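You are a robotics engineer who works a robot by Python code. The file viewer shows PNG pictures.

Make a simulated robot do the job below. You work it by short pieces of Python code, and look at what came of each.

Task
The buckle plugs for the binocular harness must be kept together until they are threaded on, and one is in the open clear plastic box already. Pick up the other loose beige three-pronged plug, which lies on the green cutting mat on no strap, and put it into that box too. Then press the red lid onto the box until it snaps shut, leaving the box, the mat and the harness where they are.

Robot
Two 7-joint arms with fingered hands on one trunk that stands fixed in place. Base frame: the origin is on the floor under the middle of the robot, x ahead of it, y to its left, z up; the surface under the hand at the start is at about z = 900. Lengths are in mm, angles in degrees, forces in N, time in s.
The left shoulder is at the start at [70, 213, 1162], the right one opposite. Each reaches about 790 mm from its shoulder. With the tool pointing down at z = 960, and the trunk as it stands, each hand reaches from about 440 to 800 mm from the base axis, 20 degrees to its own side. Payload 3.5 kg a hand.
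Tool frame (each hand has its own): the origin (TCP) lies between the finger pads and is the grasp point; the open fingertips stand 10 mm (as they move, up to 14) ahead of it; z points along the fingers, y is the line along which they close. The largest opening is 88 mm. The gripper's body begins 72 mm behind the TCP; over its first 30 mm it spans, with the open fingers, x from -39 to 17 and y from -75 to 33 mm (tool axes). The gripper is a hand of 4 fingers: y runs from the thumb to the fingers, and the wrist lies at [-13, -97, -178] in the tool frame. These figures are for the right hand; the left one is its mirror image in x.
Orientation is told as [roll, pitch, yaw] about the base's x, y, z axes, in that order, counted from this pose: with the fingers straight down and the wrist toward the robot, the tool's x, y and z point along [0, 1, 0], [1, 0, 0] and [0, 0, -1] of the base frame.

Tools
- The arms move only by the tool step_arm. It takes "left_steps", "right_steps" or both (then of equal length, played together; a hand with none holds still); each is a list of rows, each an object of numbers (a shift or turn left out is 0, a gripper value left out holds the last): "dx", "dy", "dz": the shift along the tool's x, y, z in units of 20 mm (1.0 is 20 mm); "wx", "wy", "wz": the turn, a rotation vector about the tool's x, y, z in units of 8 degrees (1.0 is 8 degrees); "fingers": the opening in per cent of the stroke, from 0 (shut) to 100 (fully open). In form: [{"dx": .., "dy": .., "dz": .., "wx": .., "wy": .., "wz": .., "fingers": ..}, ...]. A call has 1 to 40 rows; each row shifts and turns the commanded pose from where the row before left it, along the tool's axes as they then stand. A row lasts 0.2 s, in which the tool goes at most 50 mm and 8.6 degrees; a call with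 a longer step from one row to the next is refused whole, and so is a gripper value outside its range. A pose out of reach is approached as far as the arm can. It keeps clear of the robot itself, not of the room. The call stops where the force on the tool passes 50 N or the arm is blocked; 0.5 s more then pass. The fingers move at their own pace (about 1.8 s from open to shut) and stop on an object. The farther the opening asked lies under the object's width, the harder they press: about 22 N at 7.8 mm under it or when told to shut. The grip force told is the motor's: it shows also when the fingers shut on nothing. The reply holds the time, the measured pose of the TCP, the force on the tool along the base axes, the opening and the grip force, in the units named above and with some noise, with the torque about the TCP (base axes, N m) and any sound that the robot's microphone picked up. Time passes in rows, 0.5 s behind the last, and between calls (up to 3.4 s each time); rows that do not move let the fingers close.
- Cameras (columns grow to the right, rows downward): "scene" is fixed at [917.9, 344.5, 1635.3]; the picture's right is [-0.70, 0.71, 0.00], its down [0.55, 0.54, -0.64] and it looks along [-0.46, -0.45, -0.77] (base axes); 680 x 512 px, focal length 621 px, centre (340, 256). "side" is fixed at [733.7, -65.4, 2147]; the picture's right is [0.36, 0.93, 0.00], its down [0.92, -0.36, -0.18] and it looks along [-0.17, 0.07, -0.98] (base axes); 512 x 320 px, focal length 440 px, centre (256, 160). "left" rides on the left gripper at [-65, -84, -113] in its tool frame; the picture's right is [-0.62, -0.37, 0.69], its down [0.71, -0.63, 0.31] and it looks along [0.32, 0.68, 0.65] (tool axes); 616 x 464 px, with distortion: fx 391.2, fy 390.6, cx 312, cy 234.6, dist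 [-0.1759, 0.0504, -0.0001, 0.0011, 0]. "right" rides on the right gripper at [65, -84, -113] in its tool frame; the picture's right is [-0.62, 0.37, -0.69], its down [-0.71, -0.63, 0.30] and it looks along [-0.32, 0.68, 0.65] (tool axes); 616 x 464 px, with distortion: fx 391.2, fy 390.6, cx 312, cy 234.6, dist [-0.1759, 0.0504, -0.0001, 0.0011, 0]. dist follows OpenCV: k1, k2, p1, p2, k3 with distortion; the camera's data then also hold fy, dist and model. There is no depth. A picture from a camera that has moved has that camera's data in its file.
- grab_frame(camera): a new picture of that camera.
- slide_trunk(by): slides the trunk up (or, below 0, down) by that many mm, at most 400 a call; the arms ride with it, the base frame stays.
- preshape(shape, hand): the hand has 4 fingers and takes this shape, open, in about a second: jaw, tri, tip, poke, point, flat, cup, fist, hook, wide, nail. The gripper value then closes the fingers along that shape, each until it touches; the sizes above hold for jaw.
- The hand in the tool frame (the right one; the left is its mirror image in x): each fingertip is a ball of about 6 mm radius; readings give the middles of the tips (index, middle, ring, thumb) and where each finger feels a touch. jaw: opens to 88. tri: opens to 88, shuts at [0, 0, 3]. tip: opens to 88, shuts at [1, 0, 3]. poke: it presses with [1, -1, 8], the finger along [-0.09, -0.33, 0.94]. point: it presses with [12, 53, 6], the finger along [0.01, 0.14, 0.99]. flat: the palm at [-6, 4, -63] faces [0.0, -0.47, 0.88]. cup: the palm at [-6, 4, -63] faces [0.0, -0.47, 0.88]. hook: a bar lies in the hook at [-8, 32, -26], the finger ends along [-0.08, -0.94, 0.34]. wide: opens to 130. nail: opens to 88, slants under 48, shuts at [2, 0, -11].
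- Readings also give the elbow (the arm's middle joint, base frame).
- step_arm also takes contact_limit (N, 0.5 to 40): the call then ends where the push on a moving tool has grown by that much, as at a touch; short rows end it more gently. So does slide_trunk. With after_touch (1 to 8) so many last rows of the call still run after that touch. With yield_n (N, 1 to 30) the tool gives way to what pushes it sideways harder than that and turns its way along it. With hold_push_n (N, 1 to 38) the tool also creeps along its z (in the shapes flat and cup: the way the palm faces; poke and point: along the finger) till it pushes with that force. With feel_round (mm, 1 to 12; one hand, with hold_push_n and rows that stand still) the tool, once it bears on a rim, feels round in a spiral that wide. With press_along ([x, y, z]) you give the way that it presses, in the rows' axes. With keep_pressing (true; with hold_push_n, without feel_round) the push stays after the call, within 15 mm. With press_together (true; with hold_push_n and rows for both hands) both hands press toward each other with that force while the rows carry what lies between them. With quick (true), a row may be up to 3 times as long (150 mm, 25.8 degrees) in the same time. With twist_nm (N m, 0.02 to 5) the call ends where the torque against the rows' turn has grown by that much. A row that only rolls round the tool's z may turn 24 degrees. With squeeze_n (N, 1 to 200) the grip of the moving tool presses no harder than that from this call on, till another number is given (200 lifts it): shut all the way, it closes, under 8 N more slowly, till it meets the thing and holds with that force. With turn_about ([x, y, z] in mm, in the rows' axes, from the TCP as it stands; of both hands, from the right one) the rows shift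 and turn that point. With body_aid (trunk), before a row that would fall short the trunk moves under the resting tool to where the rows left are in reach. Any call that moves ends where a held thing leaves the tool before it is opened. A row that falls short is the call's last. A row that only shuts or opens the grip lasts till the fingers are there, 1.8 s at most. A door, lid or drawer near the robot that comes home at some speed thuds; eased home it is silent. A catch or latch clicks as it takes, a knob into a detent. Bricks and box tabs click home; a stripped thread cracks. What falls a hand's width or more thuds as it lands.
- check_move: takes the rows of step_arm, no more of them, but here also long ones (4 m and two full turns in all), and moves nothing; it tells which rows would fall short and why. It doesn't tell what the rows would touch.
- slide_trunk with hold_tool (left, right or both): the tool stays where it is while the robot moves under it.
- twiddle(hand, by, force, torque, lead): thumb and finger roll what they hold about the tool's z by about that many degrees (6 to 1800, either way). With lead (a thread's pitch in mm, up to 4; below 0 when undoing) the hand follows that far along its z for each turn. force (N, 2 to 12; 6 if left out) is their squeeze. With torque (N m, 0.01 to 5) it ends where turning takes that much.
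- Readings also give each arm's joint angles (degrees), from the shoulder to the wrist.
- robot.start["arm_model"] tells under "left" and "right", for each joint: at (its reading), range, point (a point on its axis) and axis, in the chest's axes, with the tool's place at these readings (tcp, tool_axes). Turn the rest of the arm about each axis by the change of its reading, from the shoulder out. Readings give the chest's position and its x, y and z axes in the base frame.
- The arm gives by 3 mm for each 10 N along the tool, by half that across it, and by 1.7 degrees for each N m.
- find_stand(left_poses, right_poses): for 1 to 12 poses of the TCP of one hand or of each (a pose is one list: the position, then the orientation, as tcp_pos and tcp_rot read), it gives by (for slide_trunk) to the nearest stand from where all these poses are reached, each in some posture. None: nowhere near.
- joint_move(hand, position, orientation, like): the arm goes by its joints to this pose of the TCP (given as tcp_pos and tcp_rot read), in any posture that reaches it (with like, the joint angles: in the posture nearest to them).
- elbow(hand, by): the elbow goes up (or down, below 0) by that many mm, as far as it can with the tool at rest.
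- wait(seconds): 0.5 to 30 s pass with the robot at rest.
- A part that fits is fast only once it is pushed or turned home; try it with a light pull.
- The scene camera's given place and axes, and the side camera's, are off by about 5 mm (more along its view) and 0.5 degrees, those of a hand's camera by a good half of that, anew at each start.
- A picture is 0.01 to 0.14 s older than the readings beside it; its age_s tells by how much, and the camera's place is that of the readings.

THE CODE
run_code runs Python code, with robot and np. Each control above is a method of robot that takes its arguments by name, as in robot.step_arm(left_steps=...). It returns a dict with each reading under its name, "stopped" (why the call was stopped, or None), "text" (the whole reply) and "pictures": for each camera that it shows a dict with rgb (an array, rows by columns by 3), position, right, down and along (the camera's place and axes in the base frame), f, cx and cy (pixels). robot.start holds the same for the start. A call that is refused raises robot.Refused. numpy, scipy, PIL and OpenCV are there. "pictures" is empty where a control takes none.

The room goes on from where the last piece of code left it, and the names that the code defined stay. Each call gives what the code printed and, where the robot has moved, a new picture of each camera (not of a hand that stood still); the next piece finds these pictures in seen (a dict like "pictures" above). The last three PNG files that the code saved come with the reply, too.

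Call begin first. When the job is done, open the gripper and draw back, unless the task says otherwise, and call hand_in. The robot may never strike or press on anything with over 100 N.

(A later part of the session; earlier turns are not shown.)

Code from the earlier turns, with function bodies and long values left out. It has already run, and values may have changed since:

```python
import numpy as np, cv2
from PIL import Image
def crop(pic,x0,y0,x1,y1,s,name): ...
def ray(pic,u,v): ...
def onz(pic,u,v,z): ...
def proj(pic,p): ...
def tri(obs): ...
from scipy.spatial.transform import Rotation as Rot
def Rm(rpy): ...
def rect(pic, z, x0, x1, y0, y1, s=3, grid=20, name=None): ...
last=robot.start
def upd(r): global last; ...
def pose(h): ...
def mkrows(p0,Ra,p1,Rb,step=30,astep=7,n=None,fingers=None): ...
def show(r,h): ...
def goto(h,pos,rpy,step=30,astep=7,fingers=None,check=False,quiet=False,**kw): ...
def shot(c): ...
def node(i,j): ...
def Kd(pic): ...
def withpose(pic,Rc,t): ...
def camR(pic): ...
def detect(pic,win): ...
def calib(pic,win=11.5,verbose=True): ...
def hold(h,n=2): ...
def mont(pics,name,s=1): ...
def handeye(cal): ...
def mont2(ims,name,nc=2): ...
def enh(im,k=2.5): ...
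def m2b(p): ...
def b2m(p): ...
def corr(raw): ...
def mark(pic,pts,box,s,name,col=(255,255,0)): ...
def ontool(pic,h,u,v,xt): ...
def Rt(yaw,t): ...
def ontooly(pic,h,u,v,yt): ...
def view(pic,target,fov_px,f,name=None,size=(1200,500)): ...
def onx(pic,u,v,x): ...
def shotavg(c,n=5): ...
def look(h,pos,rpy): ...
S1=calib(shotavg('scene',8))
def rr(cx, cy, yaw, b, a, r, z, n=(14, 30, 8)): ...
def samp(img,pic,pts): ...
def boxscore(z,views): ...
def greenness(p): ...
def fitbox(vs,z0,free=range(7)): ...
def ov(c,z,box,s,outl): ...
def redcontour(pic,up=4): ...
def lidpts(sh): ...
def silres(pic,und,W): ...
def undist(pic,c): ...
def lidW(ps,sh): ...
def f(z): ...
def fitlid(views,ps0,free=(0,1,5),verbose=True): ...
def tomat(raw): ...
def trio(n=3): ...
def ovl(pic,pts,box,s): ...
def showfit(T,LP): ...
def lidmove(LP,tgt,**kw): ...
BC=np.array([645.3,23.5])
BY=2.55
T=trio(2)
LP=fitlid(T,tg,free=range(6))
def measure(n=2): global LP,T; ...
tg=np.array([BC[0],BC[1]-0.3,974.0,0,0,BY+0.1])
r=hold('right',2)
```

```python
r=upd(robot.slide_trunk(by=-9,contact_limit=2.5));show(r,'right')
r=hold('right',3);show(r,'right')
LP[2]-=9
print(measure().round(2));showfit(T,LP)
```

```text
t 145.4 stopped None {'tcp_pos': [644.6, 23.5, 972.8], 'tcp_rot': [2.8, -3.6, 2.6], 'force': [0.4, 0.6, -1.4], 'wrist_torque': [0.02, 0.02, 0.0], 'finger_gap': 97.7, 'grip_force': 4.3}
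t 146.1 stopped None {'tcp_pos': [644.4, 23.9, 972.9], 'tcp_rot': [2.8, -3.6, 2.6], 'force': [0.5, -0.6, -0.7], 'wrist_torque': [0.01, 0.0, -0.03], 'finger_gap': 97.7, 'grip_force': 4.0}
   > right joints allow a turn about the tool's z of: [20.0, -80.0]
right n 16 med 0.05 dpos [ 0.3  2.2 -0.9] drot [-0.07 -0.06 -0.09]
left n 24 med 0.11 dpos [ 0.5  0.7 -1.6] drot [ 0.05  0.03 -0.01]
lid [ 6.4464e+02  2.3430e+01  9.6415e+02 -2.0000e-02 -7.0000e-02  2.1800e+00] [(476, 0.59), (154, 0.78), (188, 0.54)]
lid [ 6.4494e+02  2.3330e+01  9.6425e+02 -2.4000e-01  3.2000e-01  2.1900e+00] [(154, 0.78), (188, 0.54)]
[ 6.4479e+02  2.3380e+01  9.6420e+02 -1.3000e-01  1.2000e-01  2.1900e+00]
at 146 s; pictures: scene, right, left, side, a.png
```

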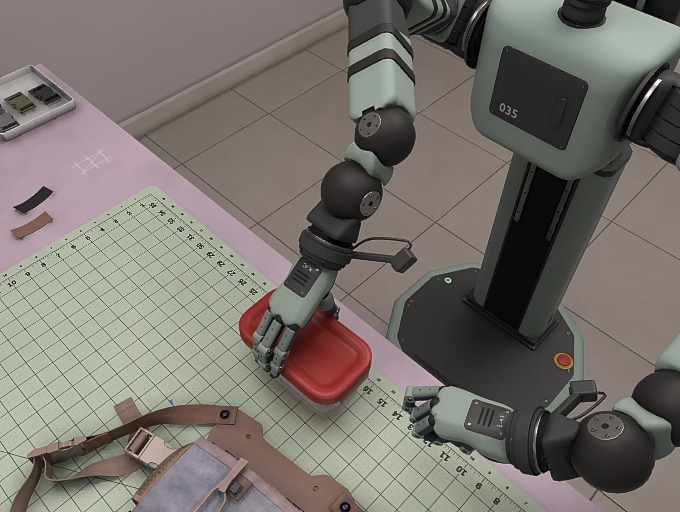

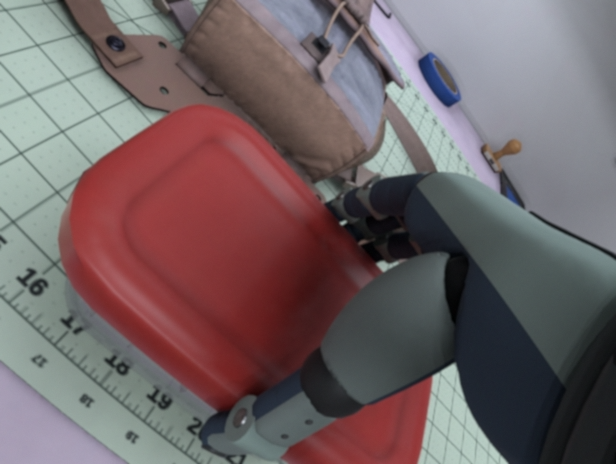

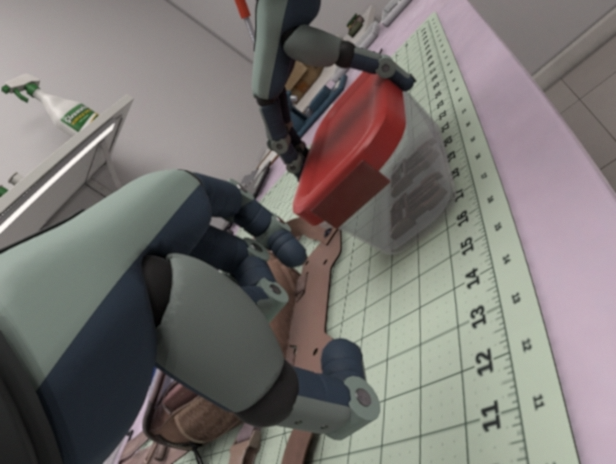

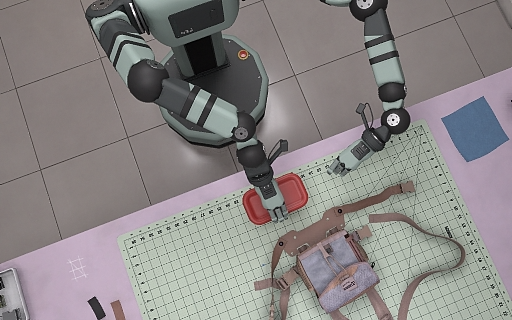

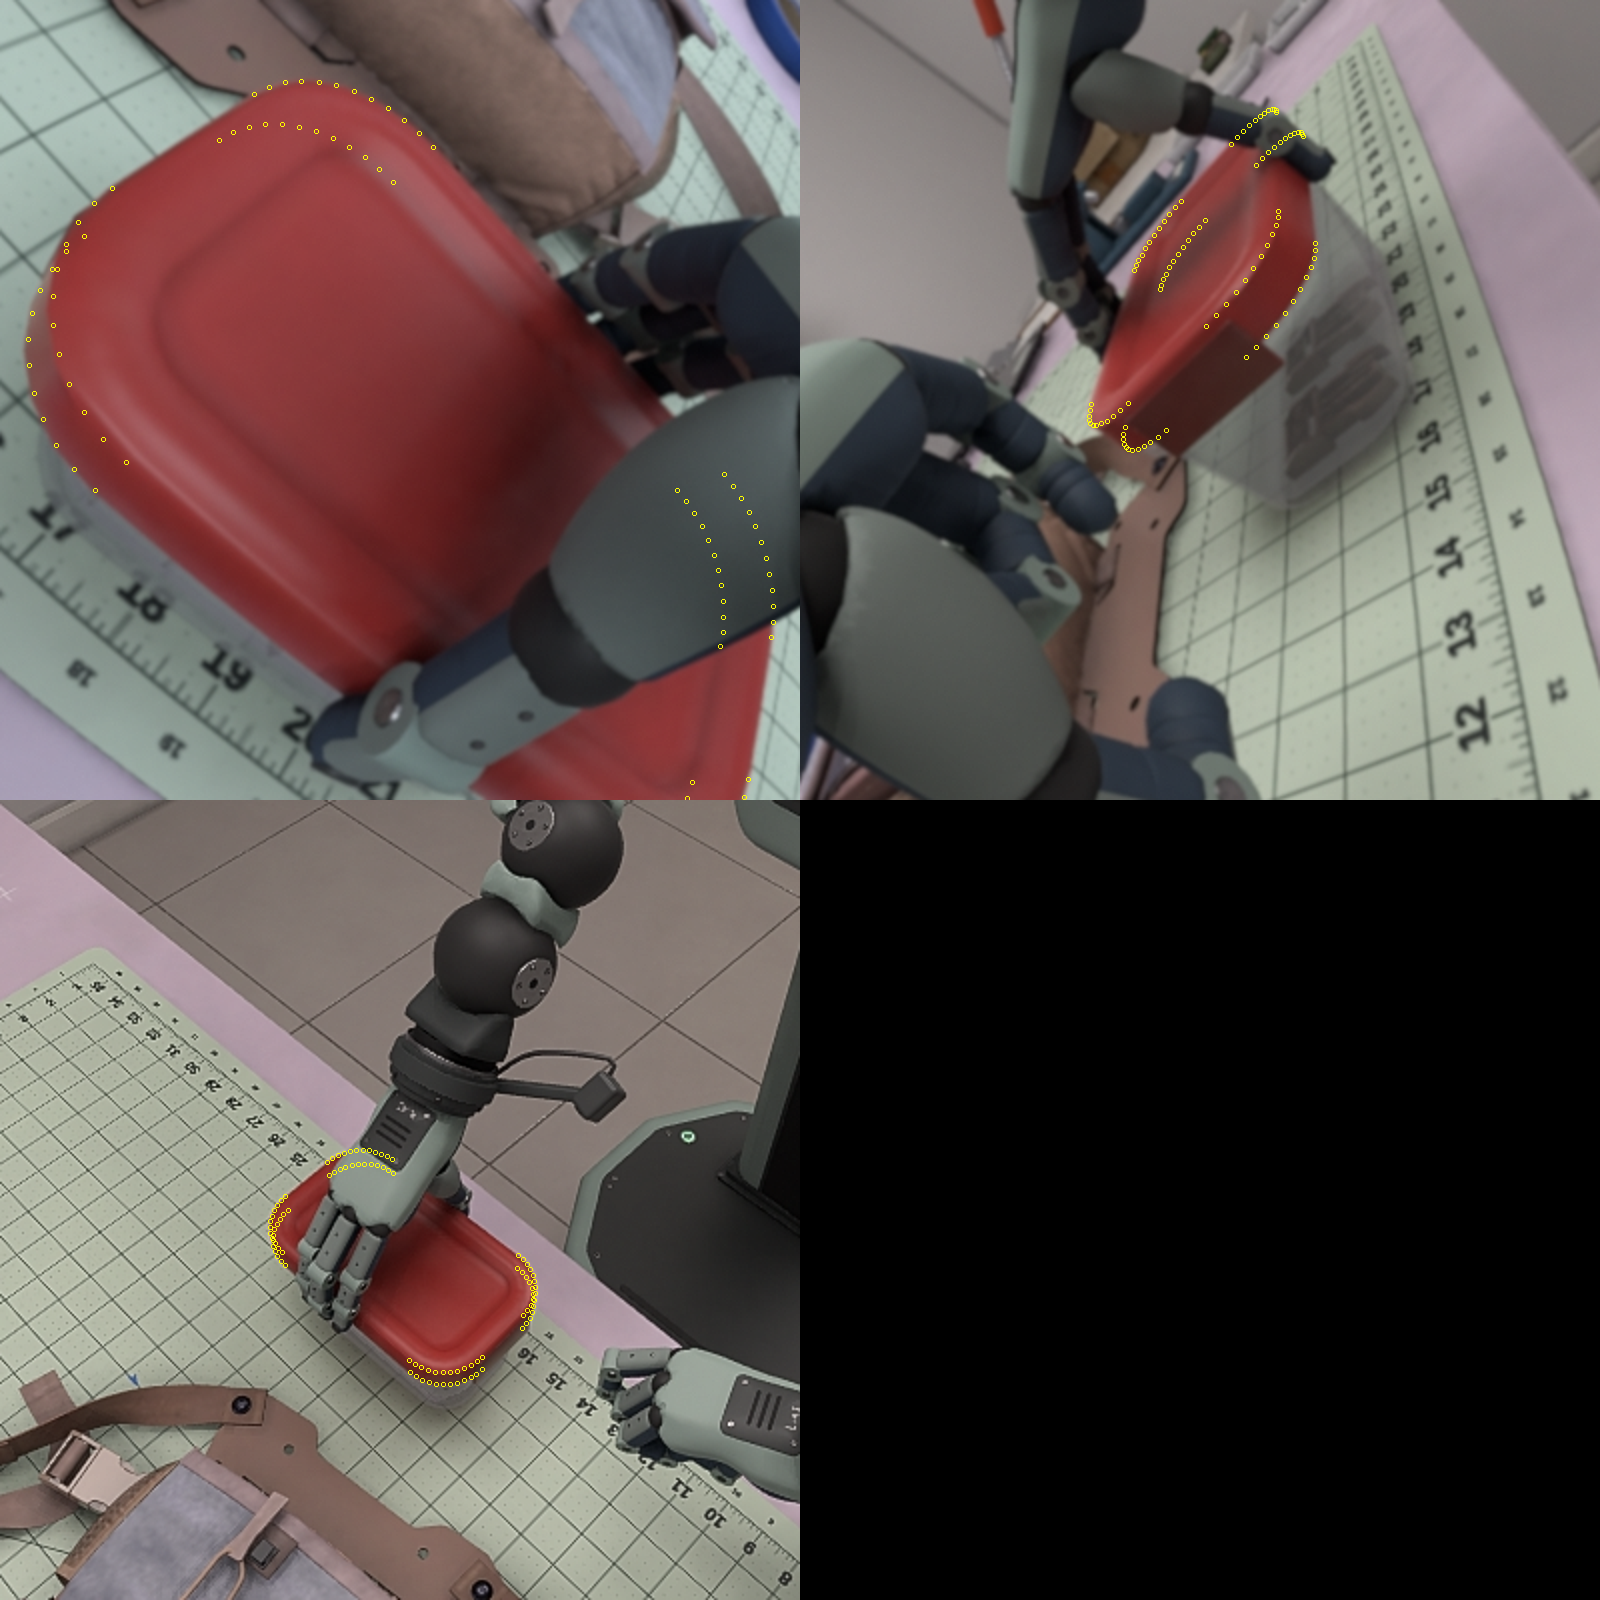

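```python
z0=last['right_tcp_pos'][2]
r=upd(robot.slide_trunk(by=-16,contact_limit=2.5));show(r,'right')
r=hold('right',3);show(r,'right');print(r.get('right_touch'))
LP[2]+=last['right_tcp_pos'][2]-z0
print(measure().round(2));showfit(T,LP)
```

```text
t 147.3 stopped the force on the tool changed by as much as was asked; the commanded pose is now the measured one {'tcp_pos': [645.3, 23.2, 966.0], 'tcp_rot': [2.8, -3.6, 2.6], 'force': [0.4, -0.2, 0.3], 'wrist_torque': [0.05, 0.01, 0.01], 'finger_gap': 97.7, 'grip_force': 3.5}
   > stopped: the force on the tool changed by as much as was asked; the commanded pose is now the measured one
t 148.0 stopped None {'tcp_pos': [645.4, 23.3, 966.1], 'tcp_rot': [2.8, -3.6, 2.6], 'force': [-0.5, -0.7, -1.5], 'wrist_torque': [-0.03, 0.01, 0.05], 'finger_gap': 98.2, 'grip_force': 3.9}
   > right joints allow a turn about the tool's z of: [20.0, -80.0]
[[6.4, 50.3, -7.5], [-8.0, 48.5, 1.4], [-24.5, 49.0, -7.7], [0.9, -48.2, -7.5]]
right n 14 med 0.06 dpos [-1.1  1.  -0.5] drot [-0.05 -0.08 -0.07]
left n 21 med 0.08 dpos [-0.7 -0.7 -0.6] drot [0.05 0.01 0.04]
lid [ 6.4613e+02  2.2360e+01  9.5973e+02 -2.2400e+00 -8.6000e-01  1.6100e+00] [(476, 0.61), (150, 0.7), (190, 0.49)]
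lid [ 6.4526e+02  2.3060e+01  9.5994e+02 -2.4300e+00 -1.2000e-01  1.7300e+00] [(150, 0.77), (190, 0.54)]
[ 6.4569e+02  2.2710e+01  9.5983e+02 -2.3300e+00 -4.9000e-01  1.6700e+00]
at 148 s; pictures: scene, right, left, side, a.png
```

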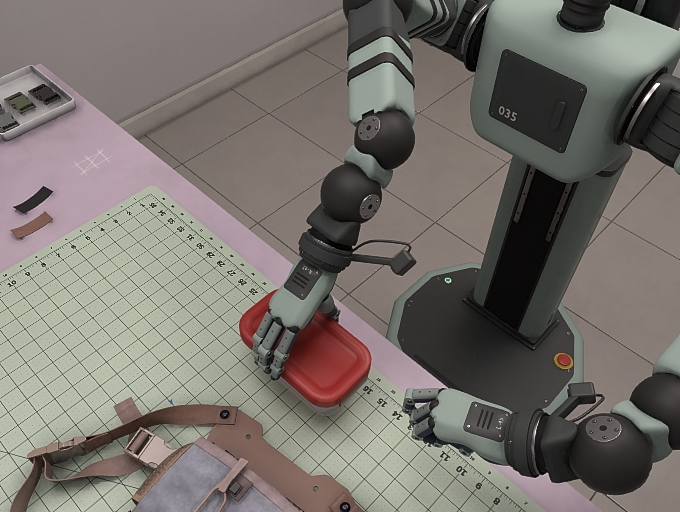

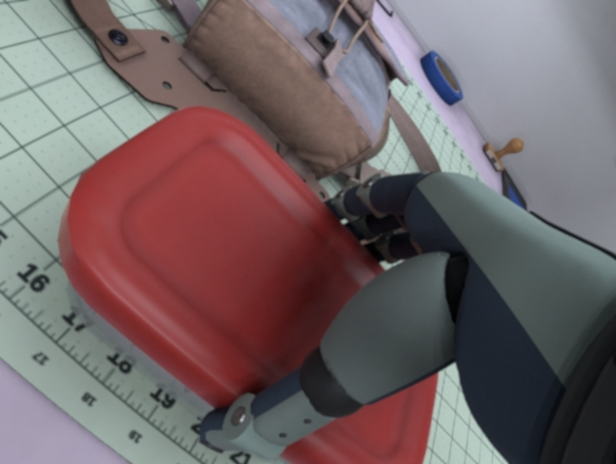

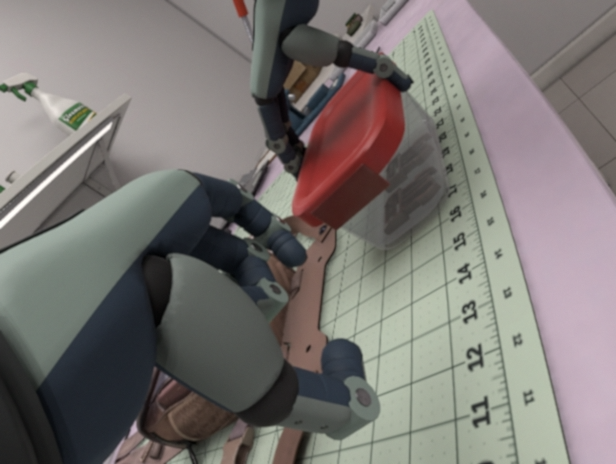

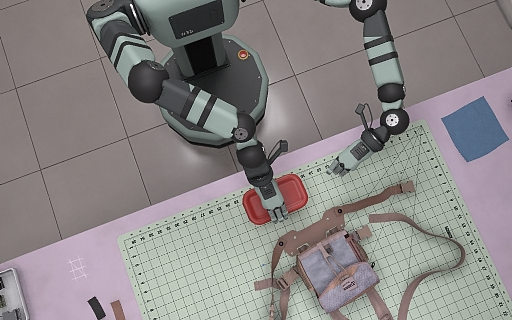

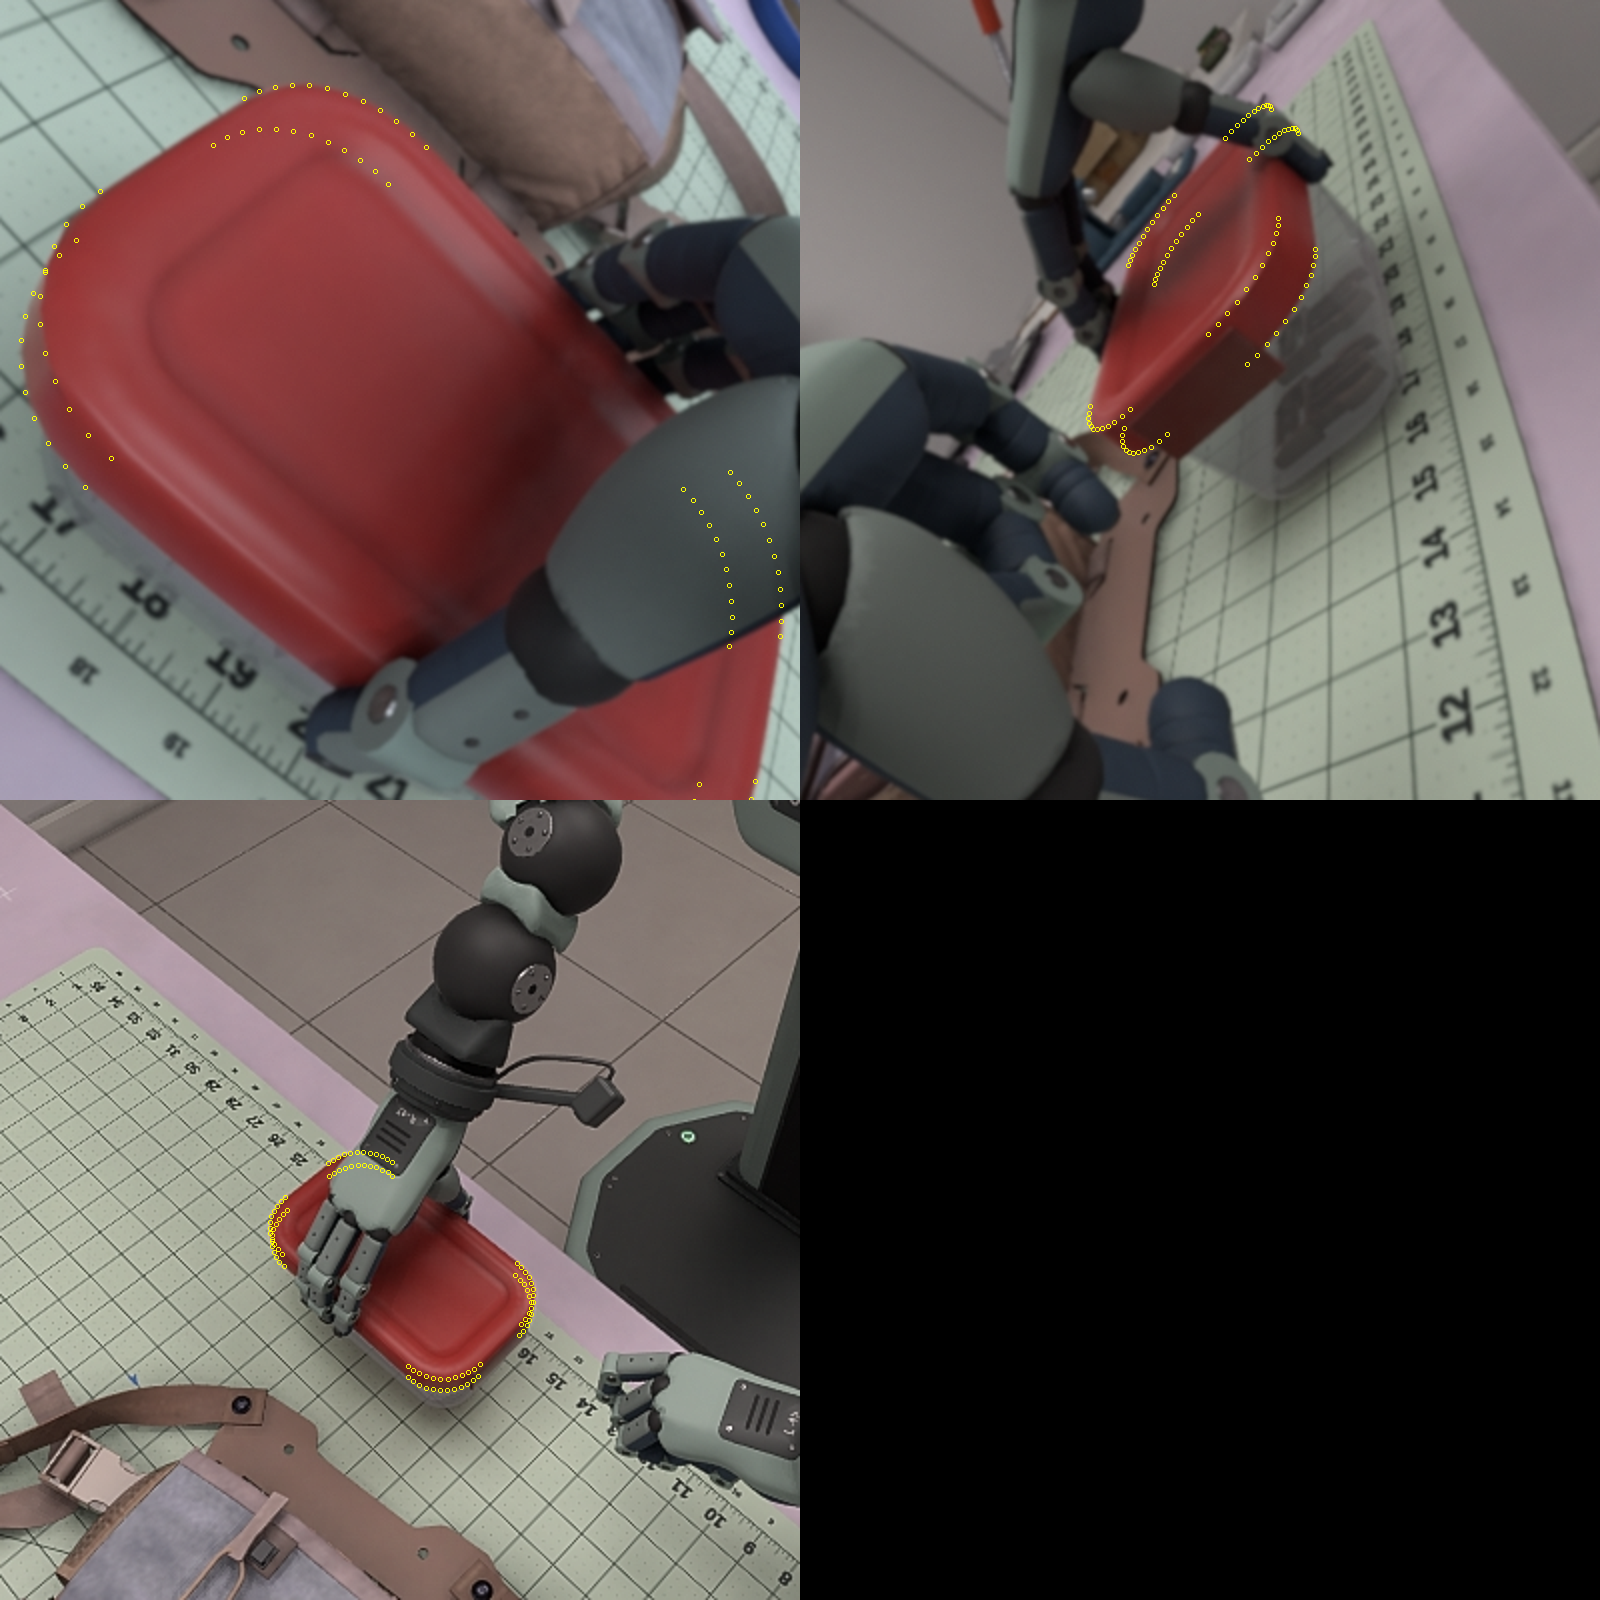

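```python
T=trio(5)
va=view(T[1],[645,60,935],0,1800,None,size=(900,650))
Image.fromarray(enh(va['rgb'],1.8)).save('a.png')
ims=[enh(rect(c,903,600,720,-80,130,4,grid=20),1.8) for c in (S1,T[2])]
mont2(ims,'b.png',1)
sd=shotavg('side',6);mark(sd,[],(230,160,320,240),10,'c.png')
```

```text
right n 14 med 0.07 dpos [-1.1  1.  -0.5] drot [-0.05 -0.08 -0.07]
left n 21 med 0.07 dpos [-0.7 -0.7 -0.6] drot [0.04 0.01 0.04]
at 148 s; pictures: a.png, b.png, c.png
```

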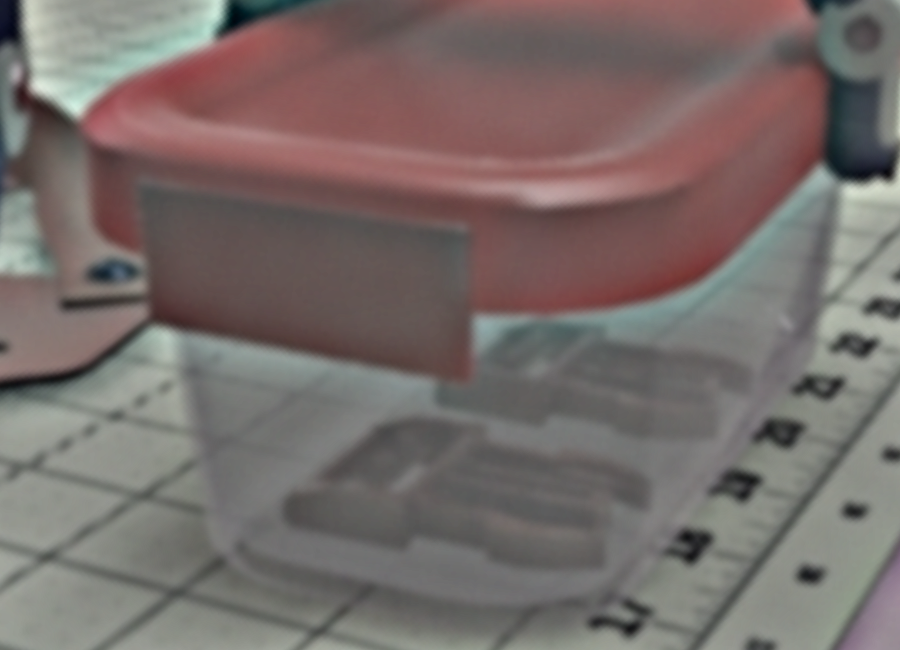

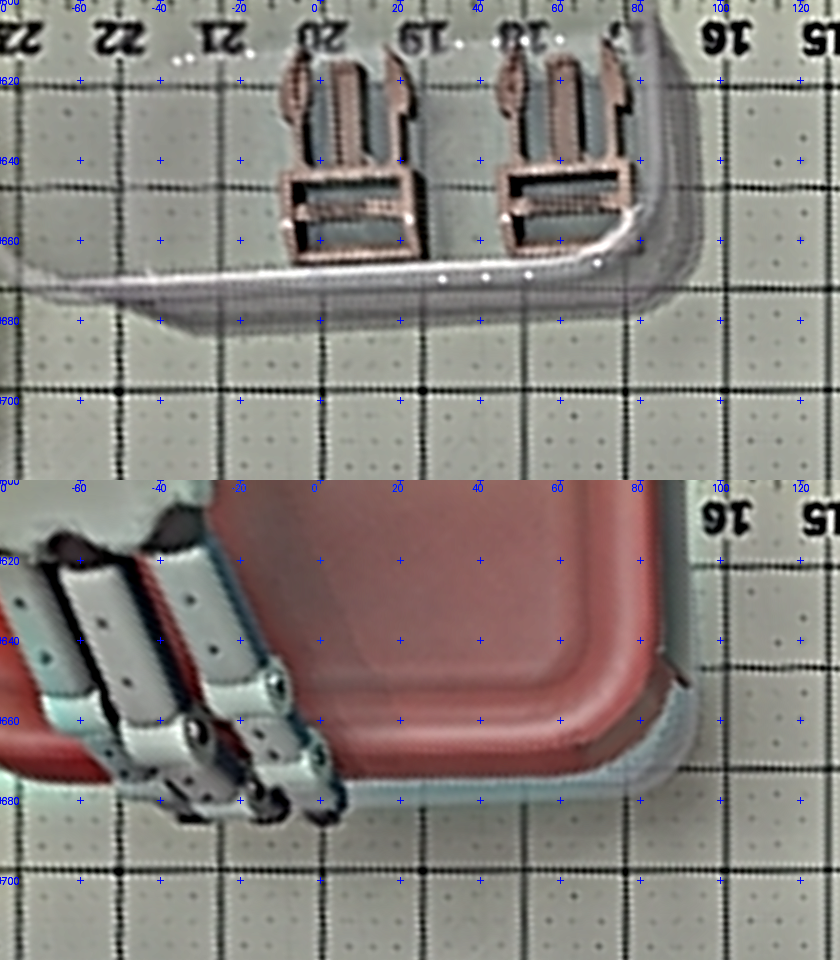

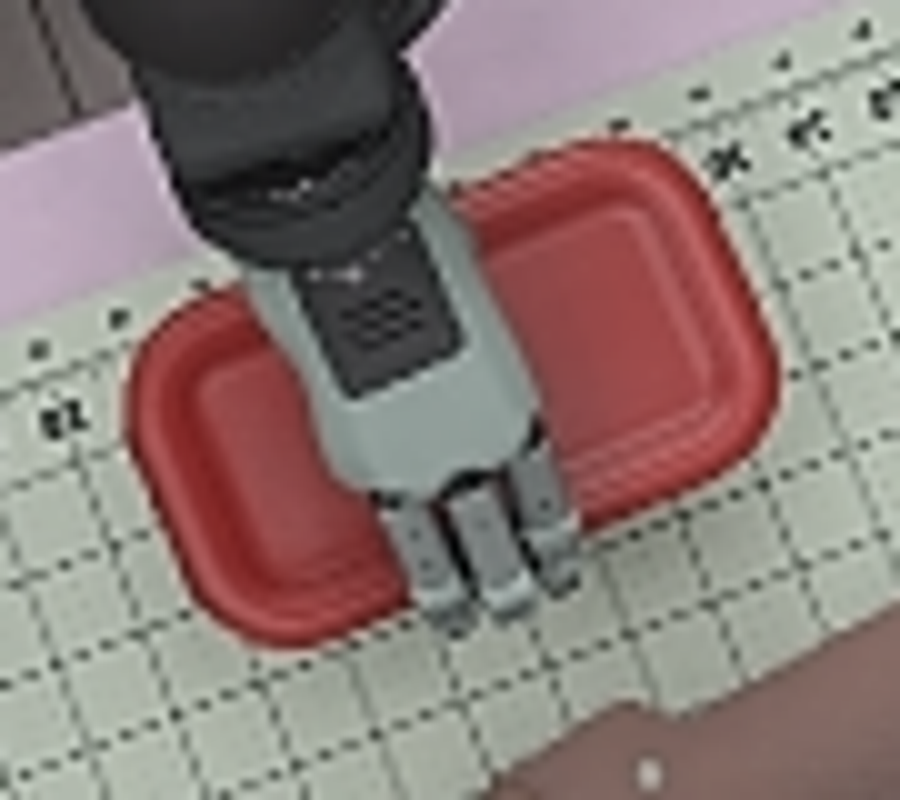

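```python
tg=np.array([645.3,21.6,960.0,-1.3,-0.3,2.3])
lidmove(LP,tg,step=0.5,contact_limit=3)
r=hold('right',3);show(r,'right');print(r.get('right_touch'))
LP=tg.copy()
print(measure().round(2))
```

```text
t 149.0 stopped None {'tcp_pos': [644.8, 22.2, 967.3], 'tcp_rot': [3.7, -3.6, 3.0], 'force': [-0.6, -0.1, -0.1], 'wrist_torque': [0.0, -0.01, -0.04], 'finger_gap': 97.8, 'grip_force': 4.2}
   > right joints allow a turn about the tool's z of: [20.0, -80.0]
t 149.9 stopped None {'tcp_pos': [644.8, 22.2, 967.3], 'tcp_rot': [3.7, -3.6, 3.0], 'force': [0.9, -0.5, 0.1], 'wrist_torque': [-0.01, -0.02, -0.02], 'finger_gap': 97.6, 'grip_force': 3.7}
   > right joints allow a turn about the tool's z of: [20.0, -80.0]
[[5.5, 50.1, -7.7], [-9.1, 49.5, 0.7], [-22.9, 49.9, -7.4], [0.8, -48.7, -10.0]]
right n 13 med 0.06 dpos [ 0.6  0.5 -1.1] drot [-0.03 -0.06 -0.1 ]
left n 22 med 0.09 dpos [-0.8 -0.7 -0.6] drot [0.06 0.   0.06]
lid [ 6.4338e+02  2.1390e+01  9.6053e+02 -4.2000e-01 -8.6000e-01  2.7200e+00] [(474, 0.59), (146, 0.59), (187, 0.44)]
lid [ 6.4410e+02  2.1480e+01  9.5994e+02 -4.3000e-01 -2.0000e-01  2.8000e+00] [(146, 0.79), (187, 0.53)]
[ 6.4374e+02  2.1440e+01  9.6023e+02 -4.2000e-01 -5.3000e-01  2.7600e+00]
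at 150 s; pictures: scene, side
```

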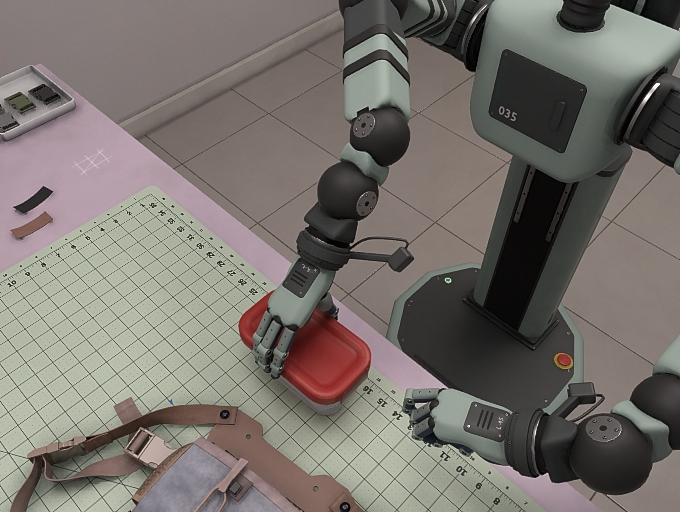

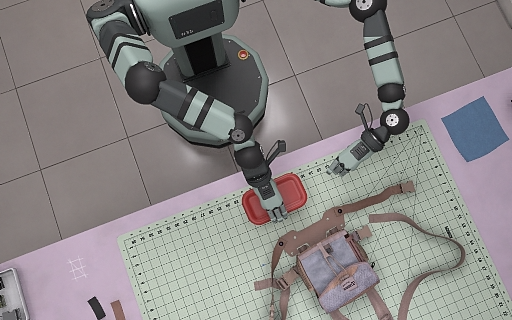

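```python
z0=last['right_tcp_pos'][2]
r=upd(robot.slide_trunk(by=-8,contact_limit=3));show(r,'right')
r=hold('right',3);show(r,'right');print(r.get('right_touch'))
LP[2]+=last['right_tcp_pos'][2]-z0
print(measure().round(2))
va=view(T[1],[645,60,935],0,1800,'a.png',size=(900,650))
```

```text
t 151.1 stopped None {'tcp_pos': [644.0, 21.3, 957.9], 'tcp_rot': [3.8, -3.6, 3.0], 'force': [0.0, 0.5, -0.3], 'wrist_torque': [0.0, 0.01, -0.03], 'finger_gap': 97.5, 'grip_force': 4.0}
t 151.8 stopped None {'tcp_pos': [644.1, 21.3, 957.5], 'tcp_rot': [3.8, -3.6, 3.0], 'force': [-0.2, 0.9, -0.5], 'wrist_torque': [0.04, 0.01, 0.0], 'finger_gap': 97.5, 'grip_force': 4.2}
   > right joints allow a turn about the tool's z of: [20.0, -80.0]
[[5.7, 49.9, -8.2], [-9.6, 48.7, -0.3], [-24.5, 48.7, -7.5], [-0.1, -47.5, -9.8]]
right n 12 med 0.07 dpos [-0.9  0.9 -0.3] drot [-0.04 -0.01 -0.03]
left n 19 med 0.1 dpos [0.5 1.4 0.3] drot [-0.02  0.02  0.1 ]
lid [ 6.4452e+02  2.0280e+01  9.5183e+02 -6.4000e-01 -8.1000e-01  2.2500e+00] [(476, 0.61), (148, 0.71), (188, 0.52)]
lid [ 6.4390e+02  2.0910e+01  9.5183e+02 -7.5000e-01 -5.0000e-02  2.3400e+00] [(148, 0.8), (188, 0.54)]
[ 6.4421e+02  2.0590e+01  9.5183e+02 -7.0000e-01 -4.3000e-01  2.2900e+00]
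at 152 s; pictures: scene, right, left, side, a.png
```

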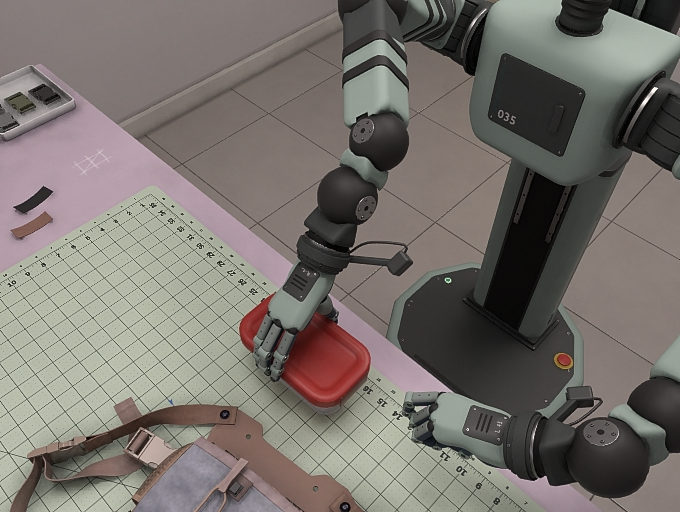

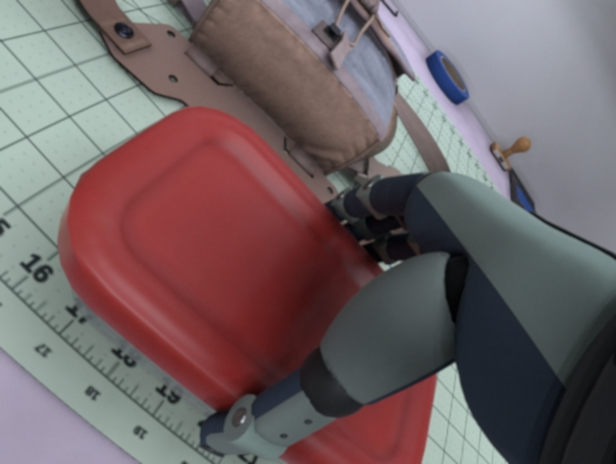

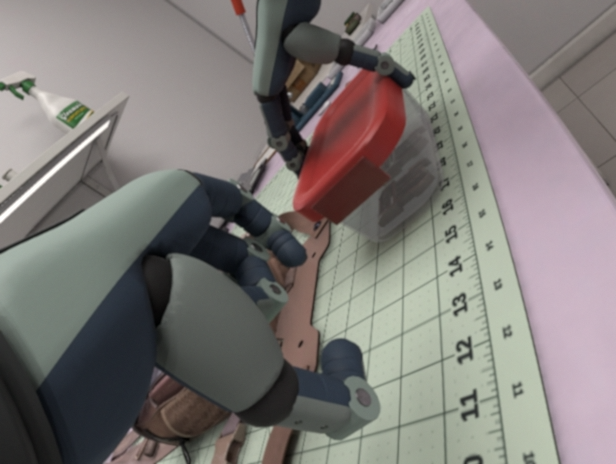

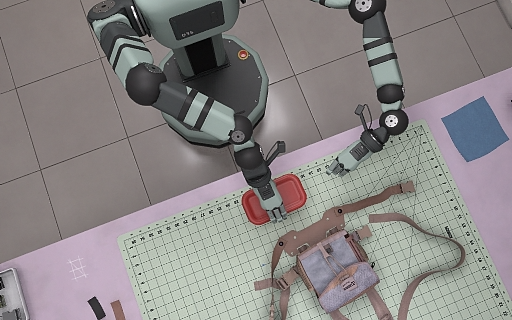

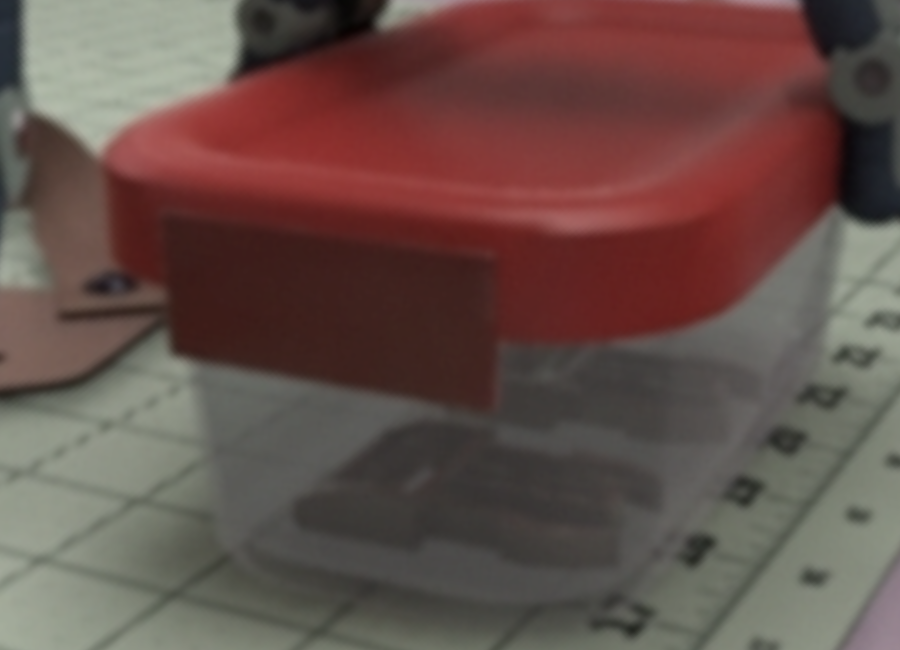

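```python
z0=last['right_tcp_pos'][2]
r=upd(robot.slide_trunk(by=-7,contact_limit=3));show(r,'right')
r=hold('right',3);show(r,'right');print(r.get('right_touch'))
LP[2]+=last['right_tcp_pos'][2]-z0
print(measure().round(2))
va=view(T[1],[645,60,935],0,1800,'a.png',size=(900,650))
```

```text
t 152.8 stopped the force on the tool changed by as much as was asked; the commanded pose is now the measured one {'tcp_pos': [645.0, 21.5, 956.8], 'tcp_rot': [3.8, -3.6, 3.1], 'force': [-0.1, -0.5, 0.1], 'wrist_torque': [0.01, 0.02, -0.02], 'finger_gap': 97.6, 'grip_force': 3.7}
   > stopped: the force on the tool changed by as much as was asked; the commanded pose is now the measured one
t 153.5 stopped None {'tcp_pos': [644.9, 21.5, 956.9], 'tcp_rot': [3.7, -3.4, 2.9], 'force': [0.3, -0.7, 0.6], 'wrist_torque': [0.03, 0.02, -0.02], 'finger_gap': 97.6, 'grip_force': 4.2}
   > right joints allow a turn about the tool's z of: [20.0, -80.0]
[[6.5, 50.7, -9.8], [-8.6, 48.5, 1.2], [-24.5, 49.2, -7.4], [0.2, -47.8, -9.6]]
right n 11 med 0.04 dpos [0.2 1.1 0.5] drot [ 0.08 -0.05  0.04]
left n 20 med 0.09 dpos [ 0.6  1.1 -0.8] drot [0.05 0.08 0.15]
lid [ 6.4352e+02  1.9450e+01  9.4989e+02  6.0000e-02 -2.9000e-01  2.5800e+00] [(472, 0.6), (148, 0.53), (188, 0.47)]
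lid [ 6.4415e+02  2.0660e+01  9.5030e+02 -8.0000e-02  9.0000e-02  2.5600e+00] [(148, 0.77), (188, 0.53)]
[ 6.4384e+02  2.0050e+01  9.5010e+02 -1.0000e-02 -1.0000e-01  2.5700e+00]
at 154 s; pictures: scene, left, side, a.png
```

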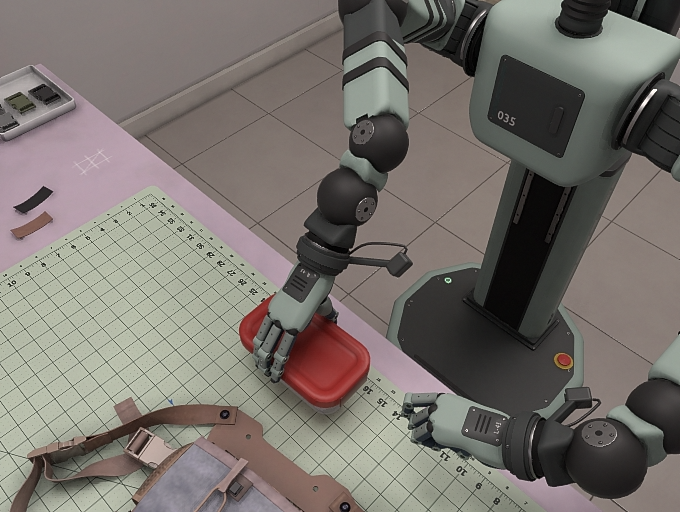

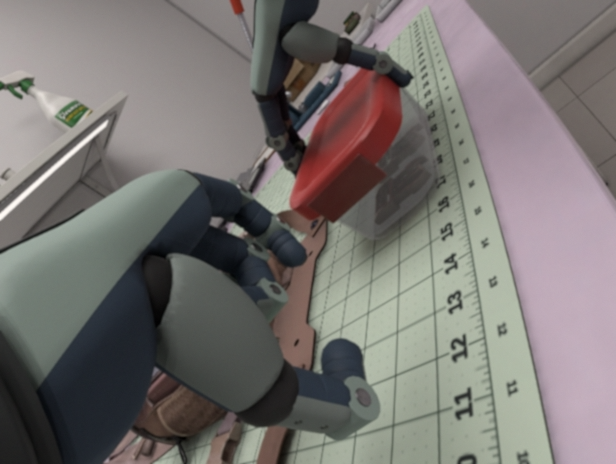

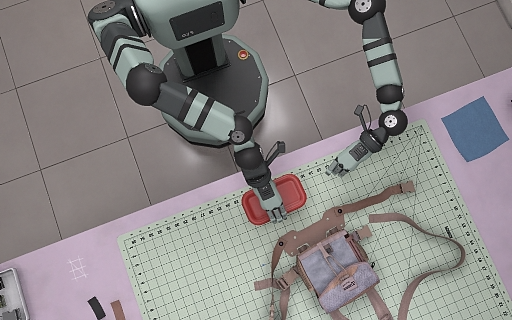

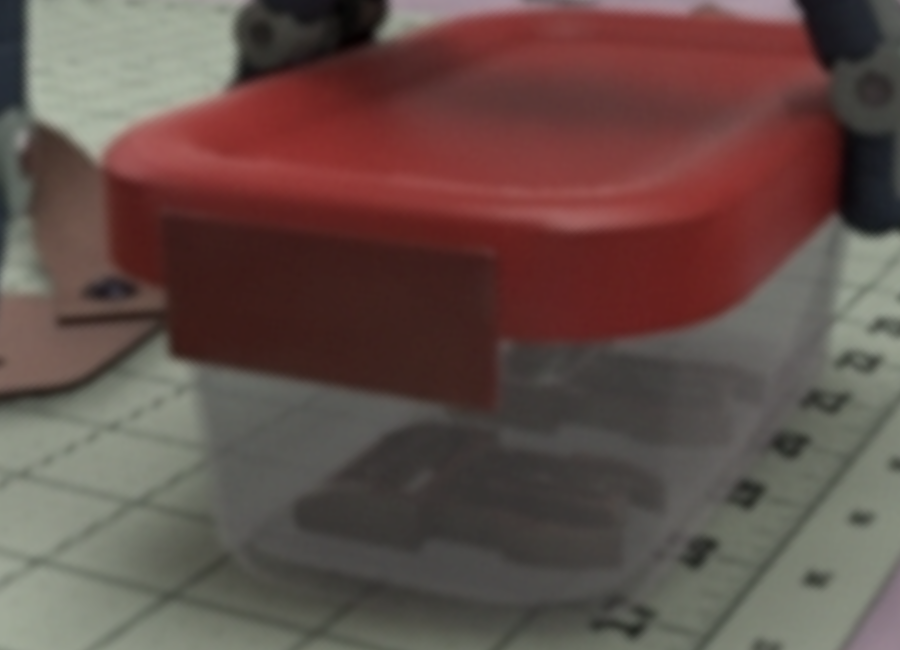

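```python
r=upd(robot.step_arm(right_steps=[{'fingers':92},{'dz':0}],squeeze_n=200));show(r,'right')
p0,Ra=pose('right')
goto('right',p0+[0,0,30],Ra,step=8,contact_limit=3)
goto('right',[645,10,1050],[0,0,8],step=15)
hold('right')
print(measure(4).round(2));LPrest=LP.copy();Trest=T
for s in('fist','poke','jaw'):
    r=upd(robot.preshape(shape=s,hand='right'));print(s,r['right_fingertips'],r['right_finger_gap'])
r=upd(robot.step_arm(right_steps=[{'fingers':0}]));print(r['right_fingertips'],r['right_finger_gap'],r['right_grip_force'])
```

```text
t 155.1 stopped None {'tcp_pos': [644.9, 21.4, 956.6], 'tcp_rot': [3.7, -3.5, 3.1], 'force': [-0.4, -0.3, -0.4], 'wrist_torque': [0.0, -0.05, -0.02], 'finger_gap': 121.4, 'grip_force': 0.0}
   > right joints allow a turn about the tool's z of: [20.0, -80.0]
   > heard: snap
t 156.7 stopped None {'tcp_pos': [645.1, 22.1, 986.7], 'tcp_rot': [3.7, -3.5, 3.1], 'force': [-1.1, -0.1, -0.5], 'wrist_torque': [0.03, 0.0, 0.0], 'finger_gap': 121.4, 'grip_force': 0.1}
   > right joints allow a turn about the tool's z of: [20.0, -80.0]
t 158.1 stopped None {'tcp_pos': [643.7, 9.8, 1049.5], 'tcp_rot': [0.0, 0.0, 7.8], 'force': [0.7, -0.2, 0.3], 'wrist_torque': [-0.01, 0.0, -0.01], 'finger_gap': 121.4, 'grip_force': 0.0}
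   > right joints allow a turn about the tool's z of: [10.0, -60.0]
right n 40 med 0.11 dpos [-1.2 -0.8  0.6] drot [ 0.06  0.08 -0.02]
left n 19 med 0.1 dpos [ 0.7  1.2 -0.9] drot [0.02 0.09 0.13]
lid [ 6.4355e+02  2.0300e+01  9.5023e+02 -0.0000e+00  3.0000e-02  2.6500e+00] [(358, 0.81), (140, 0.93), (169, 0.67)]
lid [ 6.4365e+02  2.0790e+01  9.5030e+02 -9.0000e-02  2.3000e-01  2.6900e+00] [(140, 0.94), (169, 0.66)]
[ 6.4360e+02  2.0550e+01  9.5027e+02 -5.0000e-02  1.3000e-01  2.6700e+00]
fist [[5.2, -5.1, -45.2], [-7.9, -5.8, -44.9], [-20.1, -8.9, -48.0], [17.8, 17.7, -15.9]] 0.0
poke [[1.3, 6.0, 3.9], [-8.3, -2.9, -36.7], [-21.5, -5.8, -41.3], [9.6, 1.5, -31.7]] 0.0
jaw [[4.1, 46.9, 3.8], [-8.8, 46.1, 3.6], [-22.4, 44.4, 1.6], [-0.2, -47.8, 2.0]] 80.9
[[5.5, 3.1, 4.9], [-8.4, 2.7, 3.8], [-23.4, 2.1, -0.4], [0.0, -6.6, 2.6]] 0.2 16.4
at 166 s; pictures: scene, right, side
```

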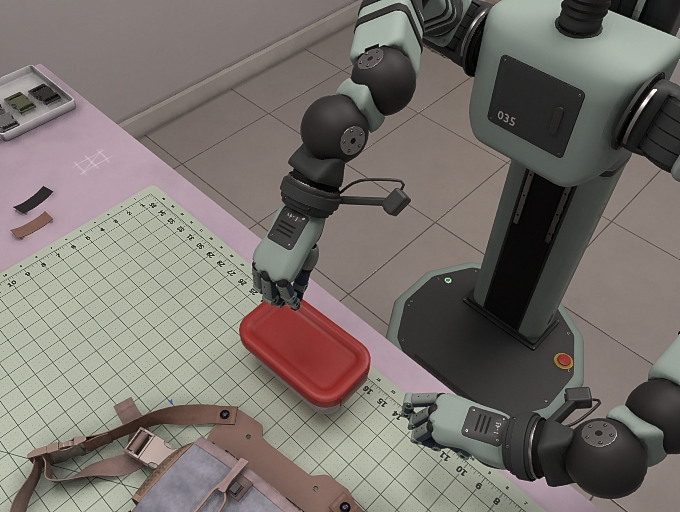

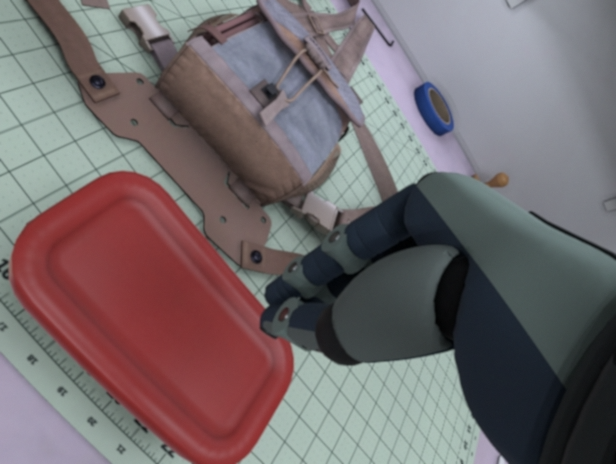

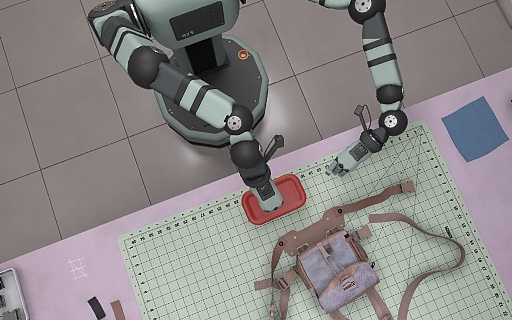

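```python
C=m2b([LP[0],LP[1],967]);print(C)
goto('right',[C[0],C[1]+2,990],[0,0,5],step=15)
goto('right',[C[0],C[1]+2,968],[0,0,5],step=2,contact_limit=3)
for F in(10,20,30):
    r=upd(robot.step_arm(right_steps=[{'dz':0}]*6,hold_push_n=F));show(r,'right');print(r['right_fingertips'],r.get('right_touch'))
    if r['stopped']: break
T=trio(3);a=fitlid(T[1:],LP,free=range(6))
va=view(T[1],[645,60,935],0,1800,'a.png',size=(900,650))
```

```text
[645.04966947  20.40318346 967.68373233]
t 168.4 stopped None {'tcp_pos': [646.1, 21.8, 990.0], 'tcp_rot': [0.1, -0.3, 5.3], 'force': [0.0, 0.0, -0.5], 'wrist_torque': [0.0, -0.02, -0.02], 'finger_gap': 0.2, 'grip_force': 22.1}
   > right joints allow a turn about the tool's z of: [10.0, -70.0]
t 171.2 stopped stopped in row 11 (right hand): the force on the tool changed by as much as was asked; the commanded pose now lies on the row's line, as far along as the tool got {'tcp_pos': [645.0, 23.0, 975.1], 'tcp_rot': [0.0, 0.0, 4.8], 'force': [0.4, -1.0, 0.7], 'wrist_torque': [-0.03, 0.0, 0.0], 'finger_gap': 0.2, 'grip_force': 22.5}
   > right joints allow a turn about the tool's z of: [10.0, -70.0]
   > stopped in row 11 (right hand): the force on the tool changed by as much as was asked; the commanded pose now lies on the row's line, as far along as the tool got
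t 172.5 stopped None {'tcp_pos': [644.1, 21.8, 974.5], 'tcp_rot': [0.2, -0.7, 4.8], 'force': [-0.3, 0.7, 9.2], 'wrist_torque': [0.06, -0.01, 0.01], 'finger_gap': 0.2, 'grip_force': 22.1}
   > right joints allow a turn about the tool's z of: [10.0, -70.0]
[[6.1, 1.3, 3.2], [-5.9, -0.4, 1.6], [-23.4, 2.1, -0.4], [0.6, -0.2, 1.8]] None
t 173.9 stopped None {'tcp_pos': [646.5, 23.2, 973.3], 'tcp_rot': [0.4, -1.2, 4.6], 'force': [0.7, 1.0, 20.2], 'wrist_torque': [0.08, -0.06, 0.01], 'finger_gap': 0.2, 'grip_force': 22.3}
   > right joints allow a turn about the tool's z of: [20.0, -70.0]
[[4.4, -0.3, 2.9], [-8.2, 0.1, 2.4], [-23.4, 2.1, -0.4], [-1.2, -1.2, 1.2]] None
t 175.3 stopped None {'tcp_pos': [646.8, 23.3, 973.0], 'tcp_rot': [0.6, -1.6, 4.6], 'force': [1.3, 1.5, 30.1], 'wrist_torque': [0.05, -0.07, -0.01], 'finger_gap': 0.2, 'grip_force': 22.5}
   > right joints allow a turn about the tool's z of: [20.0, -70.0]
[[4.7, -1.6, 1.9], [-8.2, 0.1, 2.4], [-23.4, 2.1, -0.4], [-1.2, -1.2, 1.2]] None
right n 26 med 0.11 dpos [-1.5 -0.6  0.5] drot [ 0.02  0.07 -0.1 ]
left n 19 med 0.08 dpos [ 0.4  0.6 -1.3] drot [-0.02 -0.02  0.1 ]
lid [ 6.4365e+02  2.0560e+01  9.5022e+02 -9.0000e-02  1.8000e-01  2.7400e+00] [(156, 0.78), (184, 0.6)]
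at 175 s; pictures: scene, right, side, a.png
```

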